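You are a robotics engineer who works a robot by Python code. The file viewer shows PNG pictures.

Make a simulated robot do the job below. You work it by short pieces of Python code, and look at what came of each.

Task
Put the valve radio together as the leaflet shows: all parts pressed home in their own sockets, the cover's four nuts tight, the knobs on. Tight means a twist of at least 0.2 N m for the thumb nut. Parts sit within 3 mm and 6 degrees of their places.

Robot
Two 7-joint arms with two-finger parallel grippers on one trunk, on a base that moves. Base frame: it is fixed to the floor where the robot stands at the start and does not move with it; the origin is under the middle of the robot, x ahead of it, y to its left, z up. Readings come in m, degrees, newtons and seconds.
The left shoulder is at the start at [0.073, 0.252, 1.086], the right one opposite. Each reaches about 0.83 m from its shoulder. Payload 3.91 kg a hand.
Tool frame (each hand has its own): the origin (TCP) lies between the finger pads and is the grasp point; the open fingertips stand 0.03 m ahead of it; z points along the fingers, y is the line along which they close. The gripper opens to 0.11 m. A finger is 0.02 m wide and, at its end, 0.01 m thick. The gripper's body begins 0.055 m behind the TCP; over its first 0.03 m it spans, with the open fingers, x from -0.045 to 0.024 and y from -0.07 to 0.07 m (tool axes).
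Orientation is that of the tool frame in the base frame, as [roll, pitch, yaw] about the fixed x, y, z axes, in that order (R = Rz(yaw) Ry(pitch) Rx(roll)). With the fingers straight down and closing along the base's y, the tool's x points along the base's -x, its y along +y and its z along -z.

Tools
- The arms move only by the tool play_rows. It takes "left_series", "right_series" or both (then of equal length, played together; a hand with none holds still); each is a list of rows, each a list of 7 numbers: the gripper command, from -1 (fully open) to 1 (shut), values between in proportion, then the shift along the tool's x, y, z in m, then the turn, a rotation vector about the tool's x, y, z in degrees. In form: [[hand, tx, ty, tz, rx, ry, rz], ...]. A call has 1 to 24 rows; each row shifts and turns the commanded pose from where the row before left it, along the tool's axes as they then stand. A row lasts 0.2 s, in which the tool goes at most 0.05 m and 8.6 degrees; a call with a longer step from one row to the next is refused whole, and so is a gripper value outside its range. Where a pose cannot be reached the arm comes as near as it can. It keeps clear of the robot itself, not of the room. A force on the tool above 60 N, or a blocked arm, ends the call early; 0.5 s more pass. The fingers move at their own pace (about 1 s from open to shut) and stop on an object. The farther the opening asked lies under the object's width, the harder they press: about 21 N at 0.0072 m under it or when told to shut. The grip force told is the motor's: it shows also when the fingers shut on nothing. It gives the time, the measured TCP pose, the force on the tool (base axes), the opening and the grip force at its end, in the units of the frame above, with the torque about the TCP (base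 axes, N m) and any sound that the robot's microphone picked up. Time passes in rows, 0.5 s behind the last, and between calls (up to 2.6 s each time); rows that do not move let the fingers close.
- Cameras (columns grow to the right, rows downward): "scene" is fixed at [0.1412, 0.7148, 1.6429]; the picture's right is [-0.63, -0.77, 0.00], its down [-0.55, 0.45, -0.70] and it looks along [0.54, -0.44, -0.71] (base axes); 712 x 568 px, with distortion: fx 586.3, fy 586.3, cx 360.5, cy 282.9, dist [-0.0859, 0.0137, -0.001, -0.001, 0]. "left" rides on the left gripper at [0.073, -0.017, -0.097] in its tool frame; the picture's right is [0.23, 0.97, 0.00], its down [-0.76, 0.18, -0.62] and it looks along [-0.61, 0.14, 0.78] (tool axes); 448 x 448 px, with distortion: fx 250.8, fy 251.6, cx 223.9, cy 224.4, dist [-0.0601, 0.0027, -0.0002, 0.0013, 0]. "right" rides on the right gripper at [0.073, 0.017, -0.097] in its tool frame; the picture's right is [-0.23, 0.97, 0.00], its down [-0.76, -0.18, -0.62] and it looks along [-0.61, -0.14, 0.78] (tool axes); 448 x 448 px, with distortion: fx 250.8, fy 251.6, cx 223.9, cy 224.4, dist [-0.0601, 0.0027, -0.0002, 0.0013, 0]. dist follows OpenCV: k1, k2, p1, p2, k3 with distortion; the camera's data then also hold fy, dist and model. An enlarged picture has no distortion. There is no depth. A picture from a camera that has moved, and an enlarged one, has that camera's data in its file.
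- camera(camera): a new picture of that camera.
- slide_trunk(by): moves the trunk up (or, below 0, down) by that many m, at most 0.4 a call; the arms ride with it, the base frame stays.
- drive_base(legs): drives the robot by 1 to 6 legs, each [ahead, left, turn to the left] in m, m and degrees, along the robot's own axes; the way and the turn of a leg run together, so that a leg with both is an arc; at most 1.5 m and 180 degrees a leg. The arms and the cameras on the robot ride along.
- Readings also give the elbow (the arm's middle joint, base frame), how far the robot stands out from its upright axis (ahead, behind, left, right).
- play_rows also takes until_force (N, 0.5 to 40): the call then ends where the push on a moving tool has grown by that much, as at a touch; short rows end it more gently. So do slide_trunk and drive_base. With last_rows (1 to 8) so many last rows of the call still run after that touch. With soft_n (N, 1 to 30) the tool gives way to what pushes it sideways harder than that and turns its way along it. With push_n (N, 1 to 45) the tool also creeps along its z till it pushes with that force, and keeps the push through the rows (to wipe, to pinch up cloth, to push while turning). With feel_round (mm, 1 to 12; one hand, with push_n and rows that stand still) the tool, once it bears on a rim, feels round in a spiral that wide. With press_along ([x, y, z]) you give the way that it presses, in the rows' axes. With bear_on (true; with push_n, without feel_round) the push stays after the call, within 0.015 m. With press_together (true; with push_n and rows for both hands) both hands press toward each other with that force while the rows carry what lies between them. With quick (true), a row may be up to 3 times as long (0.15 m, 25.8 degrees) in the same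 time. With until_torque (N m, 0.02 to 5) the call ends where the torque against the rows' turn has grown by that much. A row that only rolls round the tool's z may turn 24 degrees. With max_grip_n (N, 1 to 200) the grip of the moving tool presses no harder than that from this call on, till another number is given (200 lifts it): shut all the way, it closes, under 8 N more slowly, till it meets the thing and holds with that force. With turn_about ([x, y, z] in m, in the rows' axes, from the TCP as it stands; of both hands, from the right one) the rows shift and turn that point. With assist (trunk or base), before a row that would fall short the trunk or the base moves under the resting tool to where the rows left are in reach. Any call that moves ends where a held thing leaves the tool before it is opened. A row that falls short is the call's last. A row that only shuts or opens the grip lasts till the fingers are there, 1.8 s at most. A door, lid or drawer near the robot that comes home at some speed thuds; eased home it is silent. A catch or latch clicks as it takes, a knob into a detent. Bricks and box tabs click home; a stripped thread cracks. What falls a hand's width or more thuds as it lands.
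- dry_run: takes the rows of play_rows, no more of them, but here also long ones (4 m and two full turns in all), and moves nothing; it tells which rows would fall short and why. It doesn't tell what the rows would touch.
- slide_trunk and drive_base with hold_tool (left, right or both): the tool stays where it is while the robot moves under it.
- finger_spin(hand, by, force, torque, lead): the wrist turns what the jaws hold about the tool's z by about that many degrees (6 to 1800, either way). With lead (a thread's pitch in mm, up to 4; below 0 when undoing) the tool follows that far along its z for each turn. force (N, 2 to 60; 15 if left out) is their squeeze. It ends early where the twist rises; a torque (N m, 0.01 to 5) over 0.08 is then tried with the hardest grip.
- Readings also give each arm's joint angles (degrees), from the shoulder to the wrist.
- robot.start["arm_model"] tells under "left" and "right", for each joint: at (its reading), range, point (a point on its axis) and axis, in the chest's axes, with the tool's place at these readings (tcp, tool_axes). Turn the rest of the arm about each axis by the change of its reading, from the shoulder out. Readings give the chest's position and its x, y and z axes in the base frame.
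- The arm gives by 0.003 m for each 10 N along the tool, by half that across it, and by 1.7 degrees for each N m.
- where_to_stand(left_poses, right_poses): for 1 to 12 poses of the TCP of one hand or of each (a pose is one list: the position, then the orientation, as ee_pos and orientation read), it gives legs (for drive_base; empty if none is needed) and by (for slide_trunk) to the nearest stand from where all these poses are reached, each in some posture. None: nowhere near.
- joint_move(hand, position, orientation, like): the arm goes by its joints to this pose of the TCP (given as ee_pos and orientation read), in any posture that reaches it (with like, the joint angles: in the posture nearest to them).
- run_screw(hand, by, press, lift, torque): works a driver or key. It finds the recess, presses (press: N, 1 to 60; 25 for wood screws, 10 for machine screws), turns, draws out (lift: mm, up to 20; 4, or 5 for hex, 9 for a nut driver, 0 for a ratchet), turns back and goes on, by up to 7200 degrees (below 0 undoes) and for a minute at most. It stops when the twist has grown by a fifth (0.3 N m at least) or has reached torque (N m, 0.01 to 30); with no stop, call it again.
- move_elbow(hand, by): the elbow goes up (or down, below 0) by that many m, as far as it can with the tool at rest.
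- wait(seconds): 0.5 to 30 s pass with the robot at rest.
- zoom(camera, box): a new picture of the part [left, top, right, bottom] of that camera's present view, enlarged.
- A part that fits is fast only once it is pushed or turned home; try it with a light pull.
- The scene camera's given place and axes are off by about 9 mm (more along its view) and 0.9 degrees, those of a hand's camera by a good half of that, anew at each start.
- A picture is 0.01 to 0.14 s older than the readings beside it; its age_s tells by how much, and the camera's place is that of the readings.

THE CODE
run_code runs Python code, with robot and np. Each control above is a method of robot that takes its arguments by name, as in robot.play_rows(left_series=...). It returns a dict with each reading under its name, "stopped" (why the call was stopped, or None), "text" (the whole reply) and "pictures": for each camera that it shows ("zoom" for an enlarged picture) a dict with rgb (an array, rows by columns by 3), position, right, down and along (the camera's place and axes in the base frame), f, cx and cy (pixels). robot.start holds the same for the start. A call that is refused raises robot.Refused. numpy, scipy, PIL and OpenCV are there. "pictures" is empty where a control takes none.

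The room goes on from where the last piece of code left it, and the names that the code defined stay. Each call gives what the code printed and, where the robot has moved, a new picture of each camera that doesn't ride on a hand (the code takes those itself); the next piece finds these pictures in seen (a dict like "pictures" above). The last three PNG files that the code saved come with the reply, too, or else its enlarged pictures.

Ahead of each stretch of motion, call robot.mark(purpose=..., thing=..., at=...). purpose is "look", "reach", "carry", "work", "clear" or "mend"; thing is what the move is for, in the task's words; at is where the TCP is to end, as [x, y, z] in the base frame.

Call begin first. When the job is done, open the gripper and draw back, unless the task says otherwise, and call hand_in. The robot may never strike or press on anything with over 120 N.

Request:
begin()

```text
The code runs in /workdir/runs/start0.
t: 0.0
left_ee_pos: [0.3528, 0.2501, 1.191]
left_orientation: [179.9, 0.1, -179.9]
left_wrist_force: [0.0, -0.2, 1.2]
left_moment: [-0.04, -0.01, -0.05]
left_gripper_width: 0.1102
left_finger_force: 0.2
left_joint angles: [10.9, 131.2, 59.9, 112.4, 138.8, -99.8, 55.8]
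left_elbow: [0.1691, 0.4848, 1.3043]
right_ee_pos: [0.3591, -0.0689, 1.1261]
right_orientation: [179.9, 0.2, 179.8]
right_wrist_force: [0.5, 0.3, -0.3]
right_moment: [0.01, 0.01, 0.01]
right_gripper_width: 0.11
right_finger_force: 0.0
right_joint angles: [133.9, 20.2, -60.8, 111.8, -63.9, 115.1, -79.2]
right_elbow: [0.3834, -0.3406, 1.1738]
trunk travel left (down, up): [-0.35, 0.164]
robot x, y, heading: [-0.0007, -0.004, -0.1]
stands out: [0.451, 0.306, 0.562, 0.412]
chest position: [0.0562, -0.0004, 1.0963]
chest axes: [[0.8595, 0.0, -0.5112], [0.0, 1.0, 0.0], [0.5112, 0.0, 0.8595]]
at 0 s; pictures: scene
```

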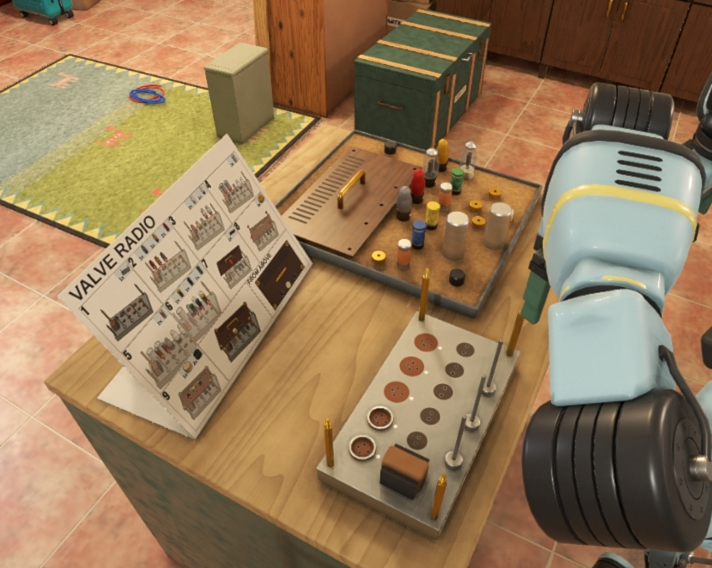

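```python
from PIL import Image
import cv2, json
print(robot.start.keys())
for k,v in robot.start.items():
    if k not in ('pictures',): print(k, v)
def save(p,name):
    Image.fromarray(p['rgb']).save(name)
r=robot.zoom(camera='scene',box=[50,125,330,445])
print(r['text']); print({k:v for k,v in r['pictures']['zoom'].items() if k!='rgb'}, r['pictures']['zoom']['rgb'].shape)
save(r['pictures']['zoom'],'z1.png')
r=robot.camera(camera='left'); save(r['pictures']['left'],'l.png'); print({k:v for k,v in r['pictures']['left'].items() if k!='rgb'})
r=robot.camera(camera='right'); save(r['pictures']['right'],'r.png')
```

```text
dict_keys(['stopped', 'text', 't', 'left_ee_pos', 'left_orientation', 'left_wrist_force', 'left_moment', 'left_gripper_width', 'left_finger_force', 'left_joint angles', 'left_elbow', 'right_ee_pos', 'right_orientation', 'right_wrist_force', 'right_moment', 'right_gripper_width', 'right_finger_force', 'right_joint angles', 'right_elbow', 'trunk travel left (down, up)', 'robot x, y, heading', 'stands out', 'chest position', 'chest axes', 'pictures', 'arm_model'])
stopped None
text t: 0.0
left_ee_pos: [0.3528, 0.2501, 1.191]
left_orientation: [179.9, 0.1, -179.9]
left_wrist_force: [0.0, -0.2, 1.2]
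left_moment: [-0.04, -0.01, -0.05]
left_gripper_width: 0.1102
left_finger_force: 0.2
left_joint angles: [10.9, 131.2, 59.9, 112.4, 138.8, -99.8, 55.8]
left_elbow: [0.1691, 0.4848, 1.3043]
right_ee_pos: [0.3591, -0.0689, 1.1261]
right_orientation: [179.9, 0.2, 179.8]
right_wrist_force: [0.5, 0.3, -0.3]
right_moment: [0.01, 0.01, 0.01]
right_gripper_width: 0.11
right_finger_force: 0.0
right_joint angles: [133.9, 20.2, -60.8, 111.8, -63.9, 115.1, -79.2]
right_elbow: [0.3834, -0.3406, 1.1738]
trunk travel left (down, up): [-0.35, 0.164]
robot x, y, heading: [-0.0007, -0.004, -0.1]
stands out: [0.451, 0.306, 0.562, 0.412]
chest position: [0.0562, -0.0004, 1.0963]
chest axes: [[0.8595, 0.0, -0.5112], [0.0, 1.0, 0.0], [0.5112, 0.0, 0.8595]]
t 0.0
left_ee_pos [0.3528, 0.2501, 1.191]
left_orientation [179.9, 0.1, -179.9]
left_wrist_force [0.0, -0.2, 1.2]
left_moment [-0.04, -0.01, -0.05]
left_gripper_width 0.1102
left_finger_force 0.2
left_joint angles [10.9, 131.2, 59.9, 112.4, 138.8, -99.8, 55.8]
left_elbow [0.1691, 0.4848, 1.3043]
right_ee_pos [0.3591, -0.0689, 1.1261]
right_orientation [179.9, 0.2, 179.8]
right_wrist_force [0.5, 0.3, -0.3]
right_moment [0.01, 0.01, 0.01]
right_gripper_width 0.11
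right_finger_force 0.0
right_joint angles [133.9, 20.2, -60.8, 111.8, -63.9, 115.1, -79.2]
right_elbow [0.3834, -0.3406, 1.1738]
trunk travel left (down, up) [-0.35, 0.164]
robot x, y, heading [-0.0007, -0.004, -0.1]
stands out [0.451, 0.306, 0.562, 0.412]
chest position [0.0562, -0.0004, 1.0963]
chest axes [[0.8595, 0.0, -0.5112], [0.0, 1.0, 0.0], [0.5112, 0.0, 0.8595]]
arm_model {'left': {'at': [10.86, 131.23, 59.9, 112.45, 138.78, -99.8, 55.81], 'range': [[-66.0, 170.0], [-23.0, 147.0], [-147.0, 147.0], [2.0, 144.0], [-164.0, 164.0], [-115.0, 115.0], [-172.0, 172.0]], 'point': [[0.02, 0.182, 0.0], [0.02, 0.252, 0.0], [0.0076, 0.3271, 0.0646], [-0.0102, 0.4852, 0.2374], [0.0288, 0.4195, 0.3061], [0.1102, 0.2494, 0.3961], [0.1383, 0.2494, 0.3489]], 'axis': [[0.0, -1.0, 0.0], [0.9821, 0.0, 0.1884], [0.1242, -0.7521, -0.6473], [0.9207, 0.3306, -0.2075], [-0.3894, 0.8141, -0.4308], [-0.71, -0.5632, -0.4227], [-0.5119, 0.0006, 0.859]], 'slides': [False, False, False, False, False, False, False], 'tcp': [0.2074, 0.2493, 0.2329], 'tool_axes': [[-0.859, -0.0017, -0.5119], [-0.0011, 1.0, -0.0014], [0.5119, -0.0006, -0.859]]}, 'right': {'at': [133.86, 20.21, -60.79, 111.77, -63.89, 115.14, -79.22], 'range': [[-66.0, 170.0], [-23.0, 147.0], [-147.0, 147.0], [2.0, 144.0], [-164.0, 164.0], [-115.0, 115.0], [-172.0, 172.0]], 'point': [[0.02, -0.182, 0.0], [0.02, -0.252, 0.0], [0.0876, -0.2865, 0.0649], [0.2416, -0.3424, 0.2332], [0.2234, -0.2556, 0.2851], [0.1476, -0.0699, 0.3435], [0.1757, -0.0698, 0.2962]], 'axis': [[0.0, -1.0, 0.0], [0.6929, 0.0, -0.7211], [0.6766, -0.3455, 0.6502], [-0.7264, -0.4579, 0.5126], [-0.363, 0.8888, 0.2797], [-0.8438, -0.1862, -0.5034], [0.5121, 0.0014, -0.8589]], 'slides': [False, False, False, False, False, False, False], 'tcp': [0.2449, -0.0696, 0.1803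], 'tool_axes': [[-0.8589, 0.001, -0.5121], [0.0001, 1.0, 0.0017], [0.5121, 0.0014, -0.8589]]}}
1.73 times; it has an f, cx and cy of its own
{'position': array([0.1412, 0.7148, 1.6429]), 'right': array([-0.6344, -0.773 ,  0.    ]), 'down': array([-0.5525,  0.4535, -0.6994]), 'along': array([ 0.5406, -0.4437, -0.7147]), 'f': 1015.4, 'cx': 659.3, 'cy': 280.9, 'age_s': 0.105} (571, 712, 3)
{'position': array([0.2805, 0.2319, 1.2867]), 'right': array([-2.279e-01,  9.737e-01, -5.000e-04]), 'down': array([0.7627, 0.1788, 0.6215]), 'along': array([ 0.6053,  0.1413, -0.7834]), 'f': 250.8, 'cx': 223.9, 'cy': 224.4, 'fy': 251.6, 'dist': array([-0.0601,  0.0027, -0.0002,  0.0013,  0.    ]), 'model': 'radial', 'age_s': 0.116}
at 0 s; pictures: z1.png, l.png, r.png
```

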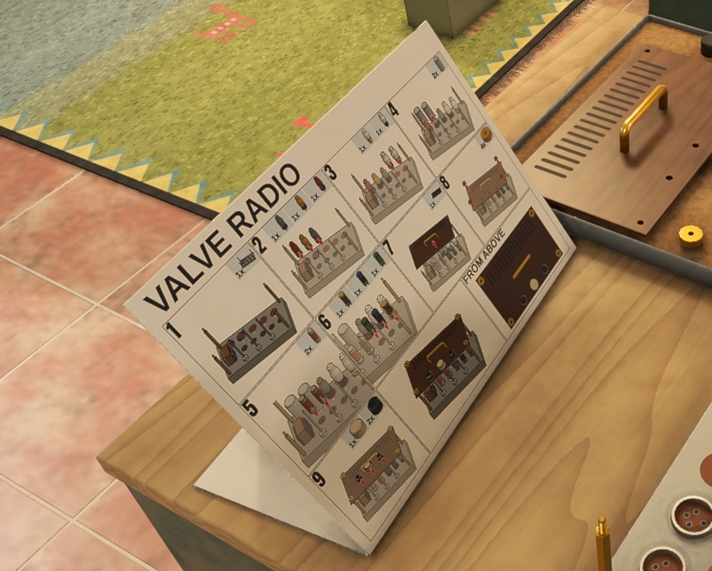

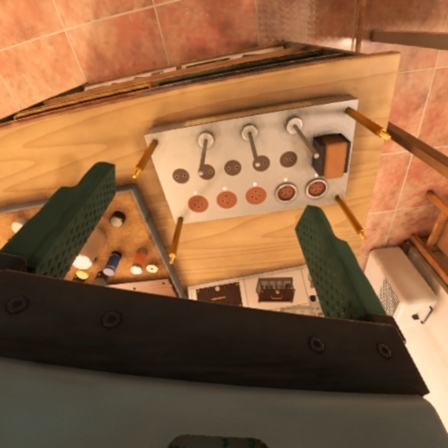

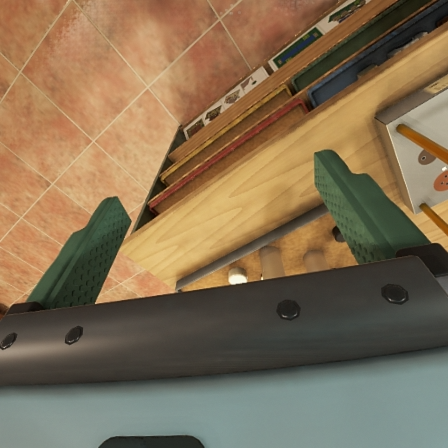

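```python
def Z(cam,box,name=None):
    p=robot.zoom(camera=cam,box=box)['pictures']['zoom']
    if name: save(p,name)
    return p
def proj(p,X):
    X=np.atleast_2d(np.array(X,float)); d=X-p['position']
    x=d@p['right']; y=d@p['down']; z=d@p['along']
    u=x/z; v=y/z
    if 'dist' in p and p['dist'] is not None:
        k1,k2,p1,p2,k3=p['dist']; r2=u*u+v*v
        s=1+k1*r2+k2*r2*r2+k3*r2**3
        u,v=u*s+2*p1*u*v+p2*(r2+2*u*u), v*s+p1*(r2+2*v*v)+2*p2*u*v
    return np.stack([p['f']*u+p['cx'], p.get('fy',p['f'])*v+p['cy']],1)
def ray(p,uv):
    uv=np.atleast_2d(np.array(uv,float))
    K=np.array([[p['f'],0,p['cx']],[0,p.get('fy',p['f']),p['cy']],[0,0,1]])
    d=np.array(p['dist'],float) if 'dist' in p and p['dist'] is not None else np.zeros(5)
    n=cv2.undistortPointsIter(uv.reshape(-1,1,2),K,d,None,None,(3,100,1e-10)).reshape(-1,2)
    r=n[:,:1]*p['right']+n[:,1:]*p['down']+p['along']
    return r/np.linalg.norm(r,axis=1,keepdims=True)
def onz(p,uv,z):
    r=ray(p,uv); t=(z-p['position'][2])/r[:,2]
    return p['position']+r*t[:,None]
S0=robot.start['pictures']['scene']
L0=robot.camera(camera='left')['pictures']['left']
R0=robot.camera(camera='right')['pictures']['right']
za=Z('scene',[90,230,210,350],'za.png')
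zb=Z('scene',[170,150,290,270],'zb.png')
zc=Z('scene',[130,300,250,420],'zc.png')
print(za['rgb'].shape, za['f'])
```

```text
(571, 712, 3) 2737.9
at 0 s; pictures: za.png, zb.png, zc.png
```

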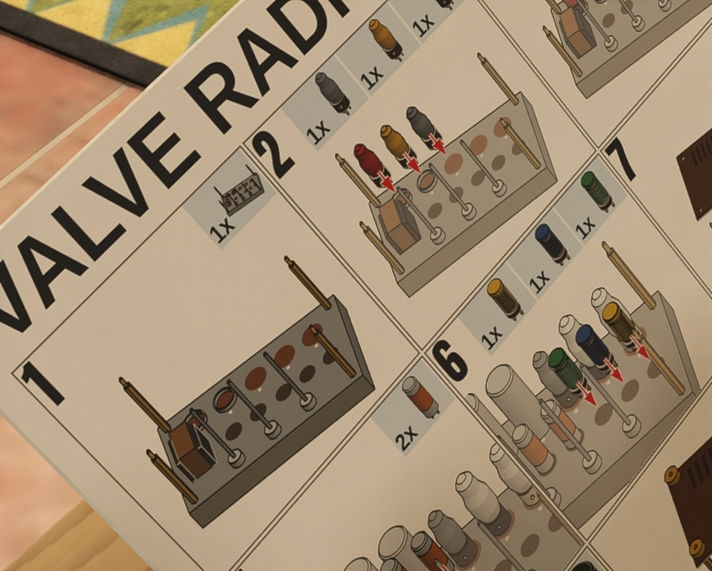

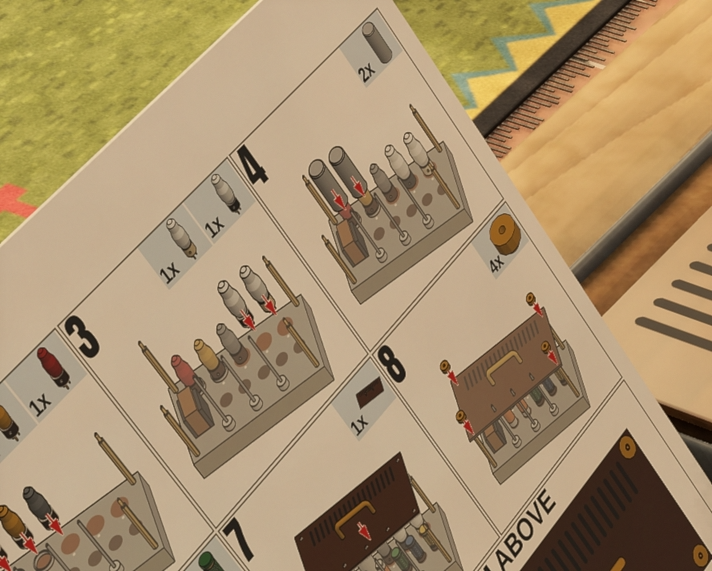

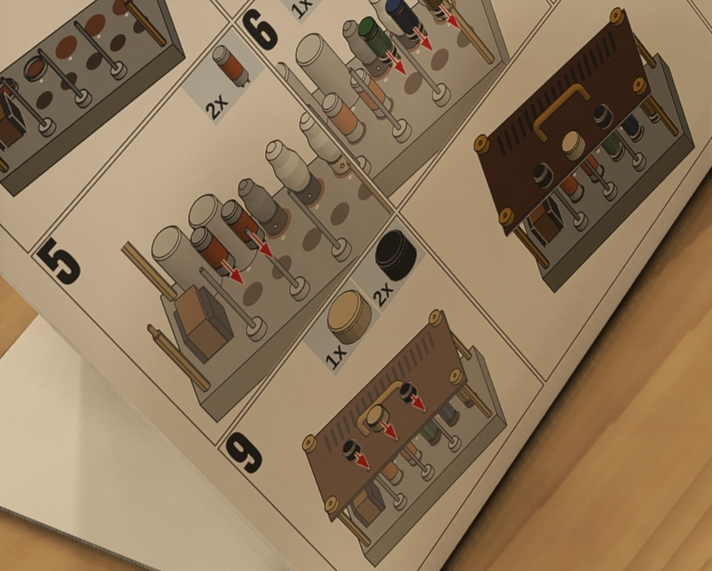

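```python
def mosaic(cam,base,X, tile=(116,92)):
    # X: HxWx3 world points ; sample from zooms
    H,W,_=X.shape
    P=X.reshape(-1,3)
    uv=proj(base,P)
    out=np.zeros((H*W,3),np.uint8); 
    u0,v0=np.floor(uv.min(0)); u1,v1=np.ceil(uv.max(0))
    hh,ww=base['rgb'].shape[:2]
    tw,th=tile
    sw,sh=int(tw*0.8),int(th*0.8)
    u=max(u0,0)
    while u<min(u1,ww):
        v=max(v0,0)
        while v<min(v1,hh):
            m=(uv[:,0]>=u)&(uv[:,0]<u+sw)&(uv[:,1]>=v)&(uv[:,1]<v+sh)
            if m.any():
                l=min(max(u-(tw-sw)/2,0),ww-tw); t=min(max(v-(th-sh)/2,0),hh-th)
                p=Z(cam,[int(l),int(t),int(l+tw),int(t+th)])
                q=proj(p,P[m]).astype(np.float32)
                n=len(q); pad=(-n)%1000
                q=np.vstack([q,np.zeros((pad,2),np.float32)]).reshape(-1,1000,2)
                o=cv2.remap(p['rgb'],q[...,0],q[...,1],cv2.INTER_LINEAR).reshape(-1,3)[:n]
                out[m]=o
            v+=sh
        u+=sw
    return out.reshape(H,W,3)
# leaflet corners in scene picture
c=np.array([[57,297],[227,134],[313,264],[196,438]],float)
rs=ray(S0,c)
n=np.stack([rs@S0['right']/(rs@S0['along']),rs@S0['down']/(rs@S0['along'])],1)
W,H=1500,1080
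Hm=cv2.getPerspectiveTransform(np.float32([[0,0],[W,0],[W,H],[0,H]]),n.astype(np.float32))
g=np.stack(np.meshgrid(np.arange(W),np.arange(H)),-1).astype(np.float64)
q=cv2.perspectiveTransform(g.reshape(-1,1,2),Hm).reshape(H,W,2)
X=S0['position']+q[...,:1]*S0['right']+q[...,1:]*S0['down']+S0['along']
leaf=mosaic('scene',S0,X)
leaf=np.clip(leaf.astype(float)*1.35,0,255).astype(np.uint8)
Image.fromarray(leaf).save('leaf.png')
Image.fromarray(leaf[140:760,:780]).resize((1404,1116),Image.LANCZOS).save('leafa.png')
Image.fromarray(leaf[140:760,720:]).resize((1404,1116),Image.LANCZOS).save('leafb.png')
```

```text
at 0 s; pictures: leaf.png, leafa.png, leafb.png
```

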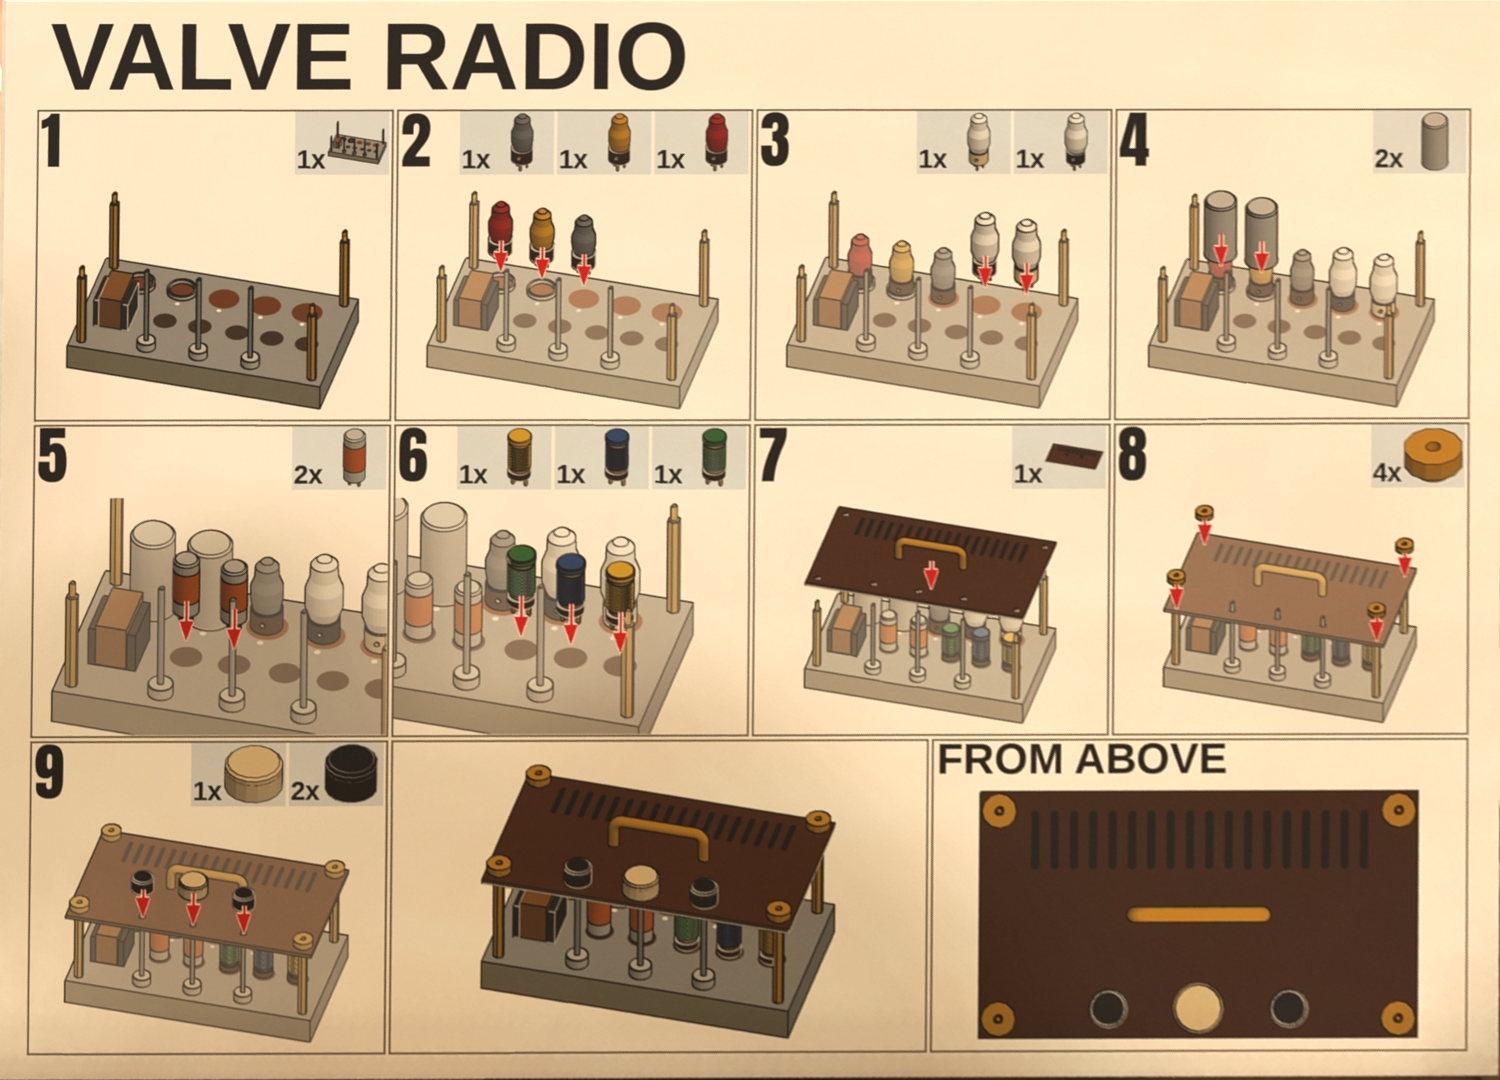

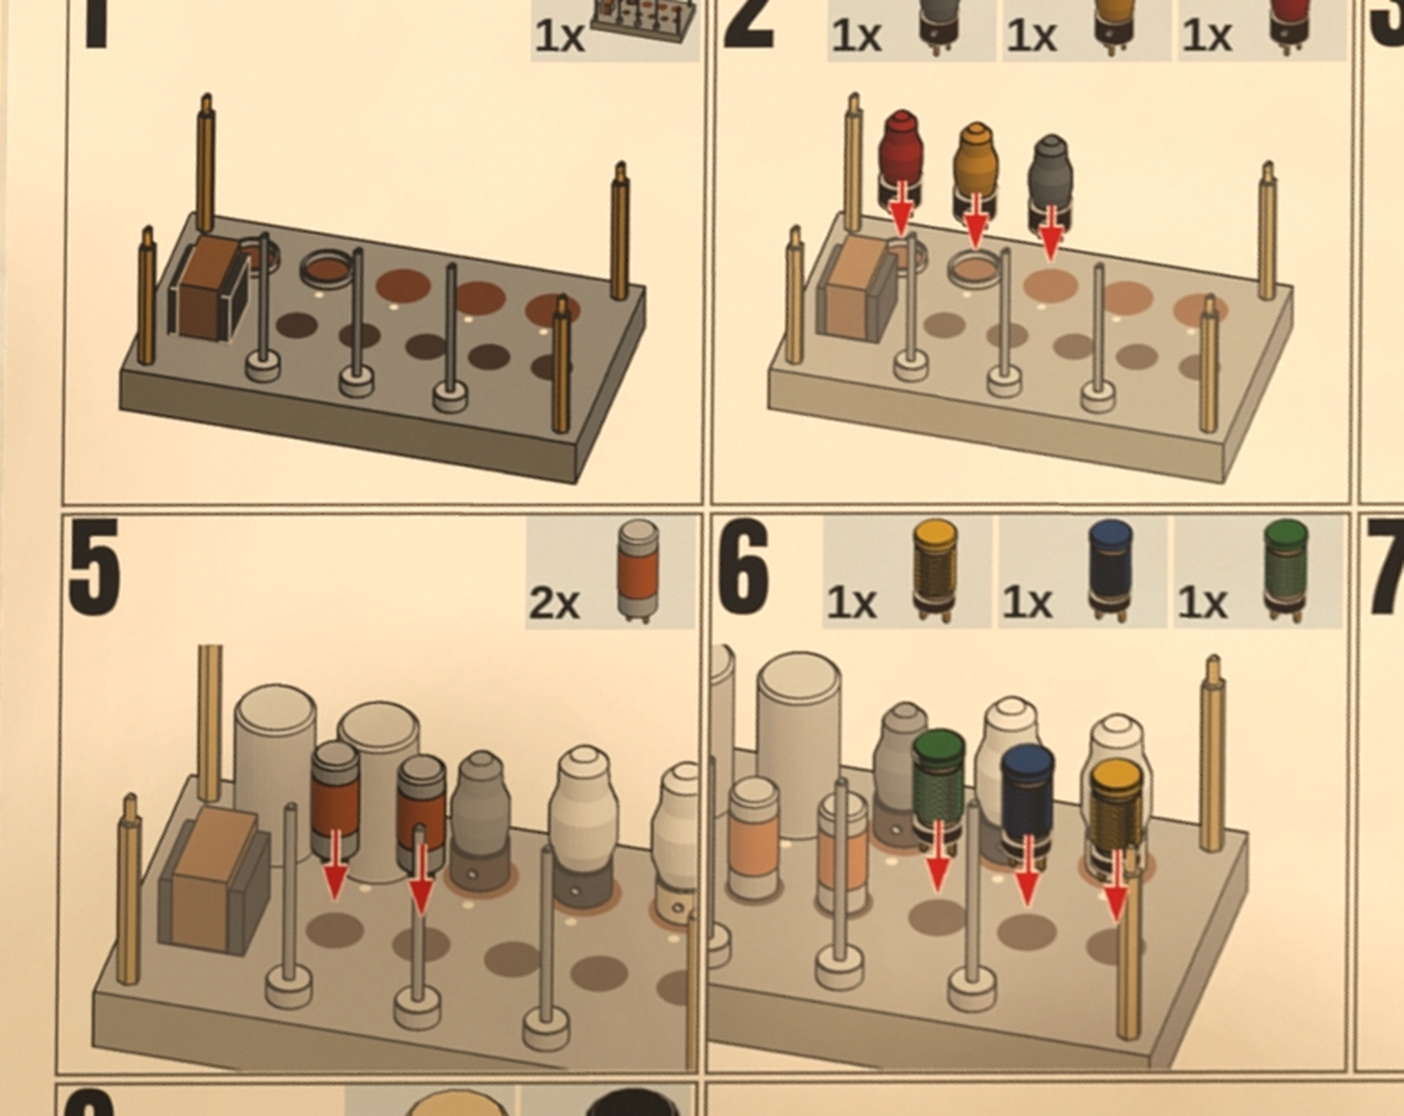

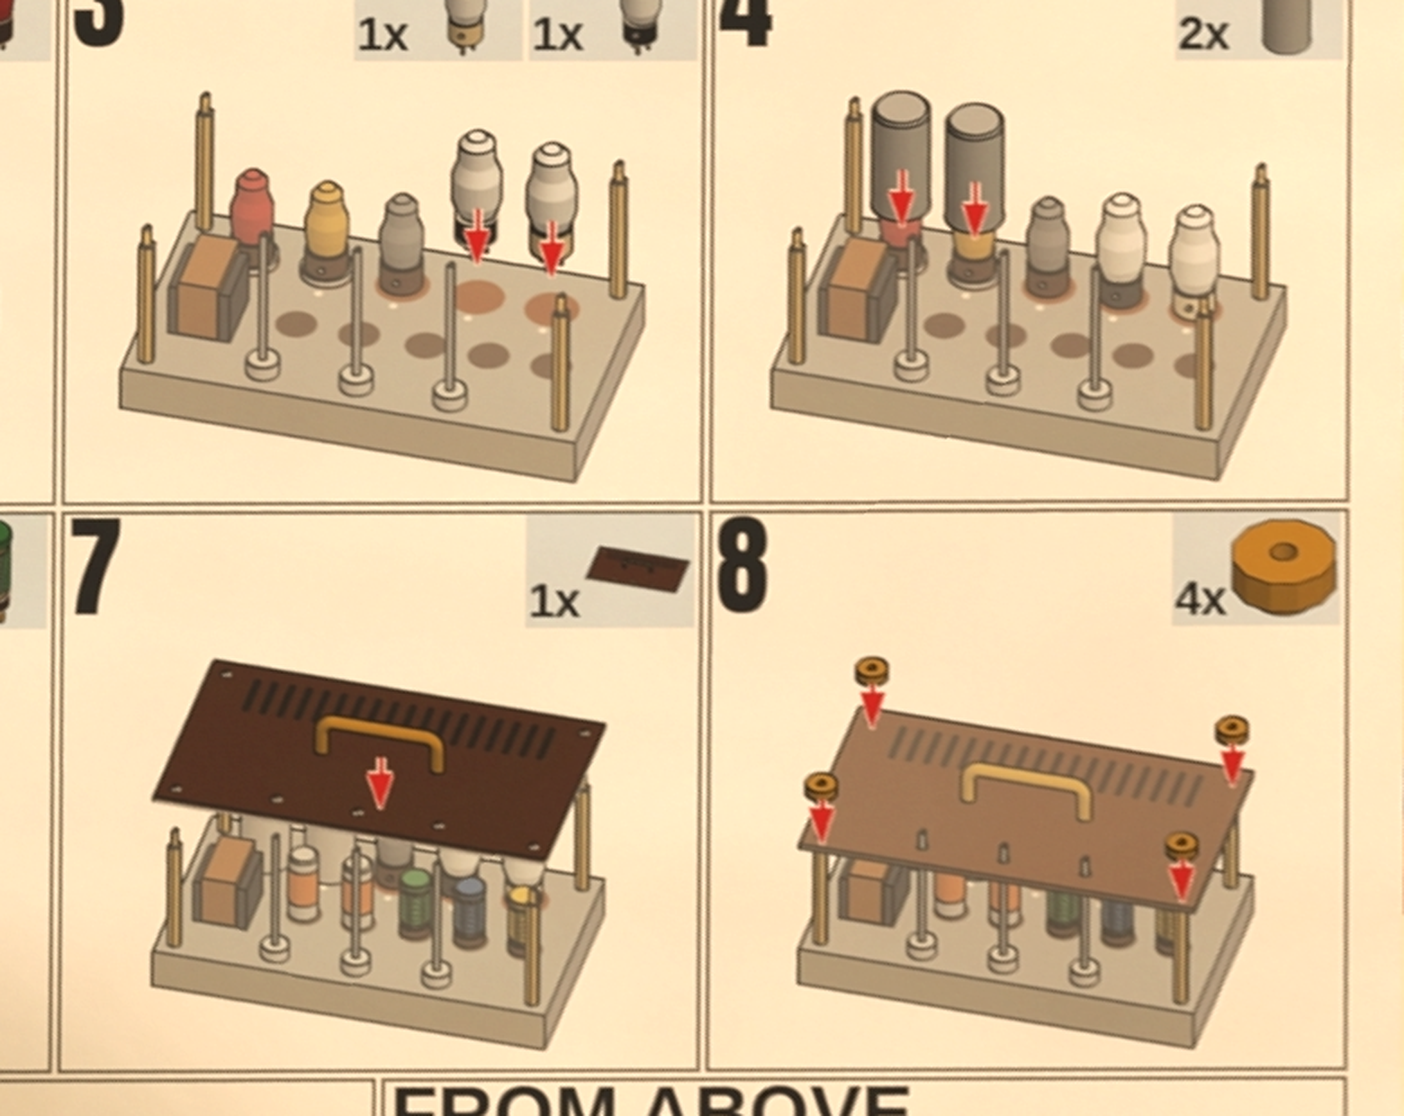

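```python
def bigzoom(cam,base,box,scale,name=None):
    l,t,r,b=box
    # virtual undistorted camera w/ same axes
    cs=ray(base,[[l,t],[r,t],[r,b],[l,b]])
    nx=cs@base['right']/(cs@base['along']); ny=cs@base['down']/(cs@base['along'])
    f=base['f']*scale
    W=int((nx.max()-nx.min())*f); H=int((ny.max()-ny.min())*f)
    cx=-nx.min()*f; cy=-ny.min()*f
    g=np.stack(np.meshgrid(np.arange(W),np.arange(H)),-1).astype(float)
    X=base['position']+((g[...,:1]-cx)/f)*base['right']+((g[...,1:]-cy)/f)*base['down']+base['along']
    hh,ww=base['rgb'].shape[:2]
    tile=(int(ww/6)+1,int(hh/6)+1)
    img=mosaic(cam,base,X,tile)
    p=dict(rgb=img,position=base['position'],right=base['right'],down=base['down'],along=base['along'],f=f,cx=cx,cy=cy)
    if name: save(p,name)
    return p
T0=bigzoom('scene',S0,[350,125,545,305],6,'tray.png')
C0=bigzoom('scene',S0,[305,255,545,545],5,'chassis.png')
print(T0['rgb'].shape,C0['rgb'].shape)
```

```text
(1095, 1187, 3) (1489, 1231, 3)
at 0 s; pictures: tray.png, chassis.png
```

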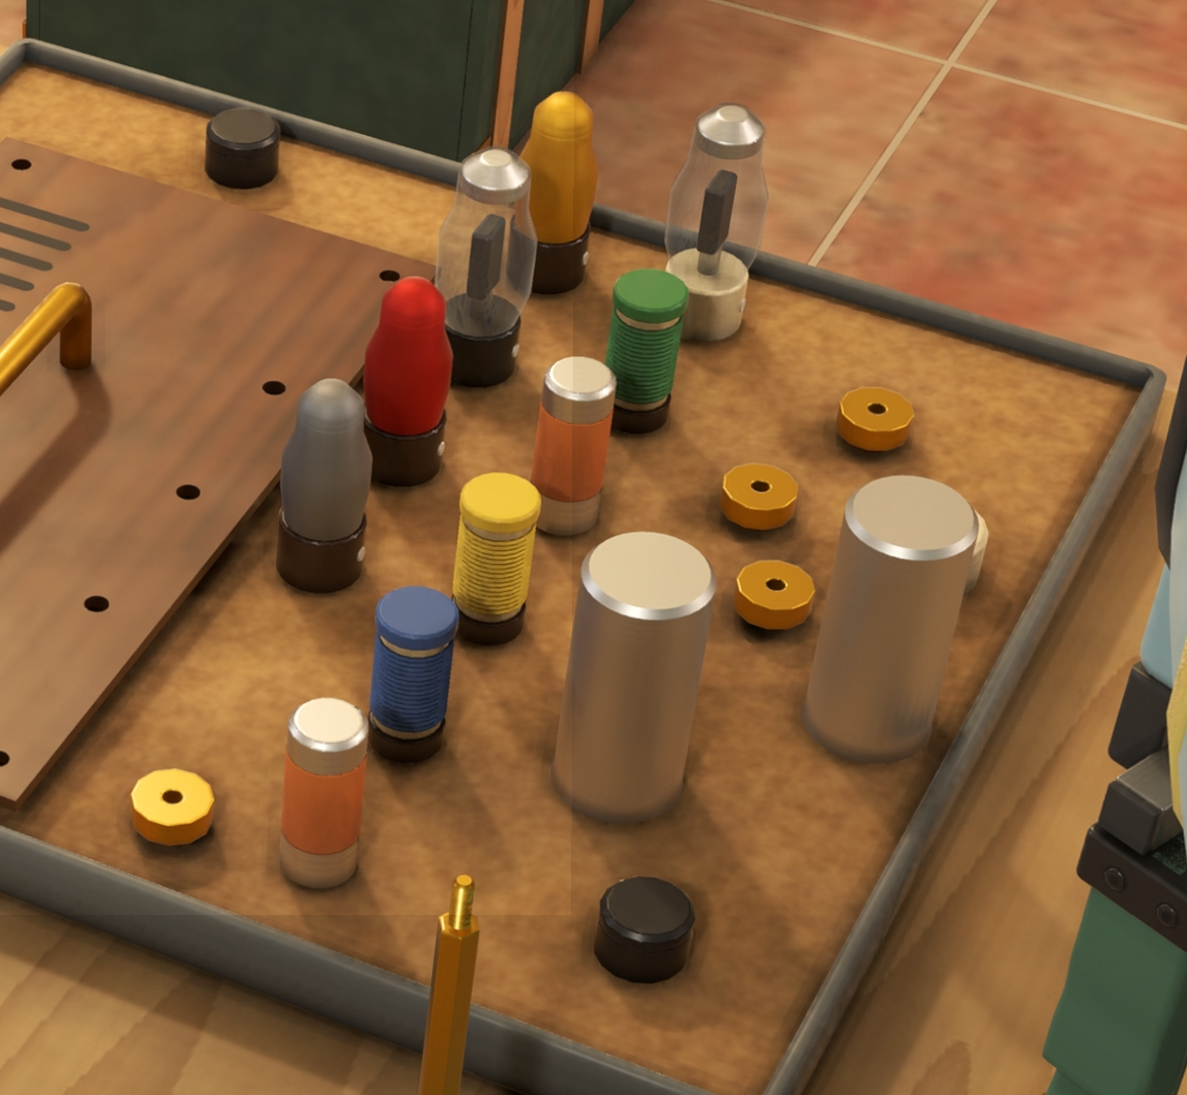

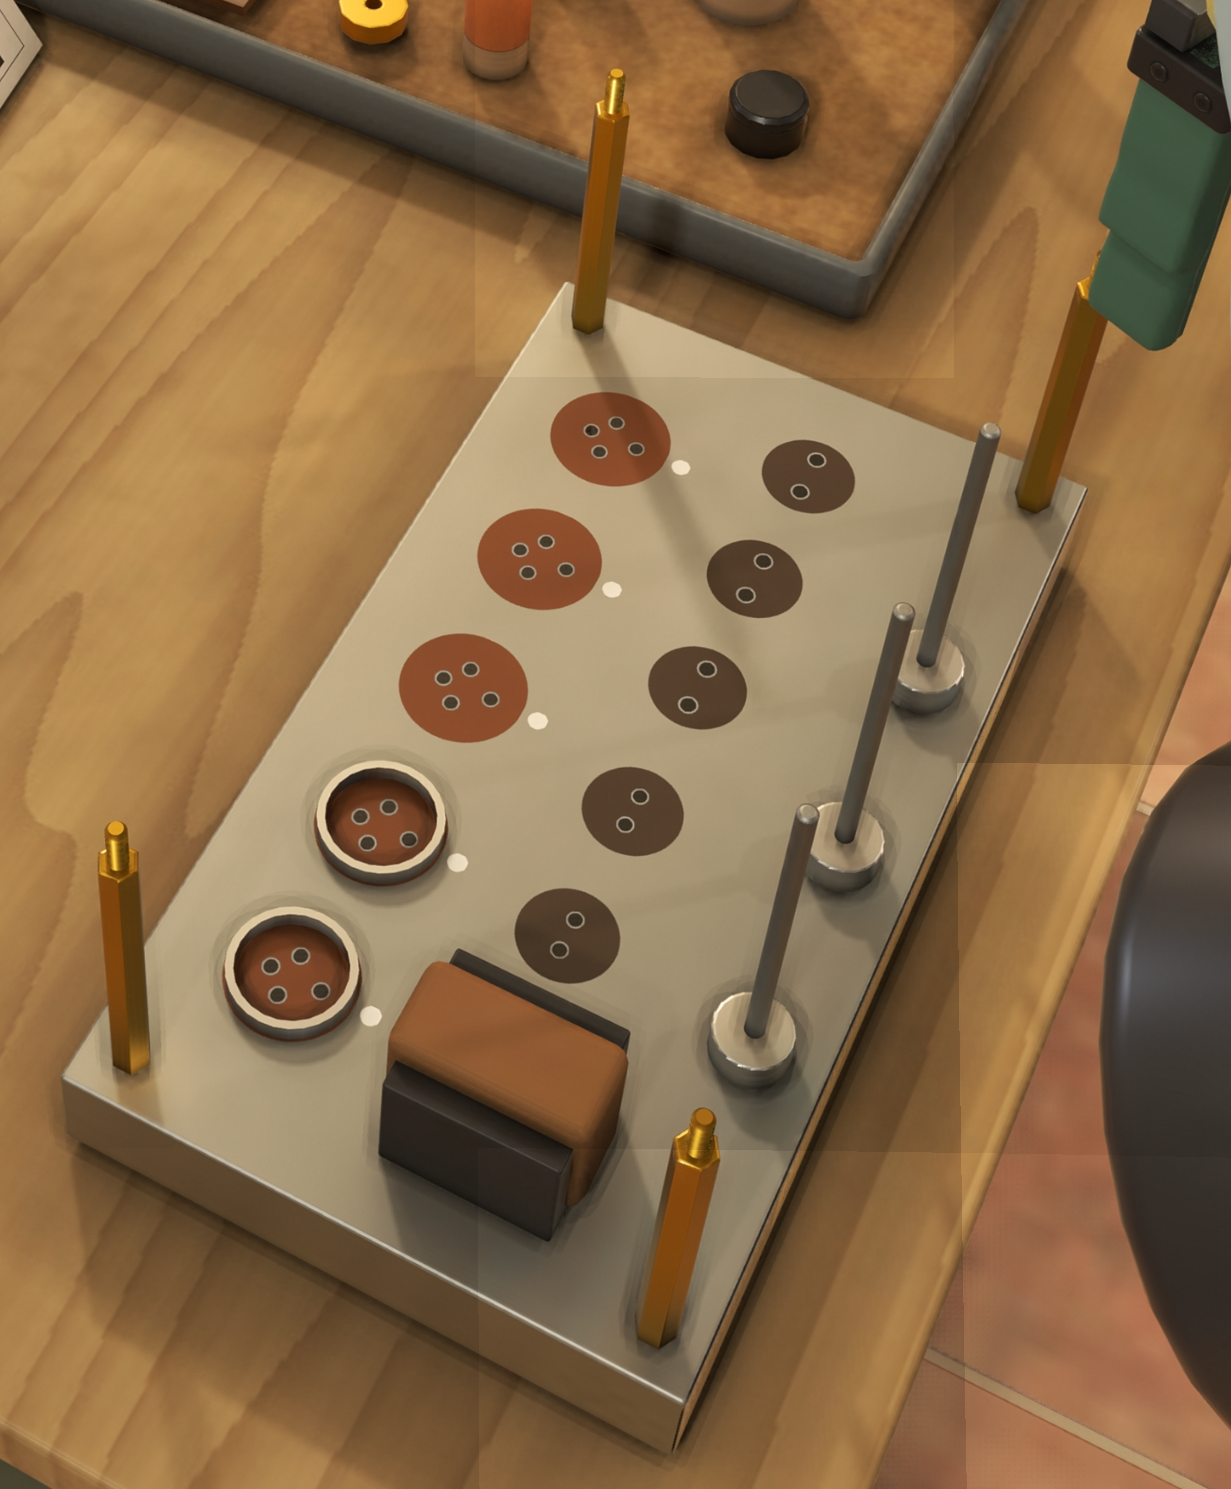

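```python
LC0=bigzoom('left',L0,[125,90,395,275],5,'lchassis.png')
LT0=bigzoom('left',L0,[0,170,190,300],6,'ltray.png')
RT0=bigzoom('right',R0,[160,90,447,300],4,'rtray.png')
print(LC0['rgb'].shape,LT0['rgb'].shape,RT0['rgb'].shape)
```

```text
(961, 1404, 3) (826, 1227, 3) (893, 1216, 3)
at 0 s; pictures: lchassis.png, ltray.png, rtray.png
```

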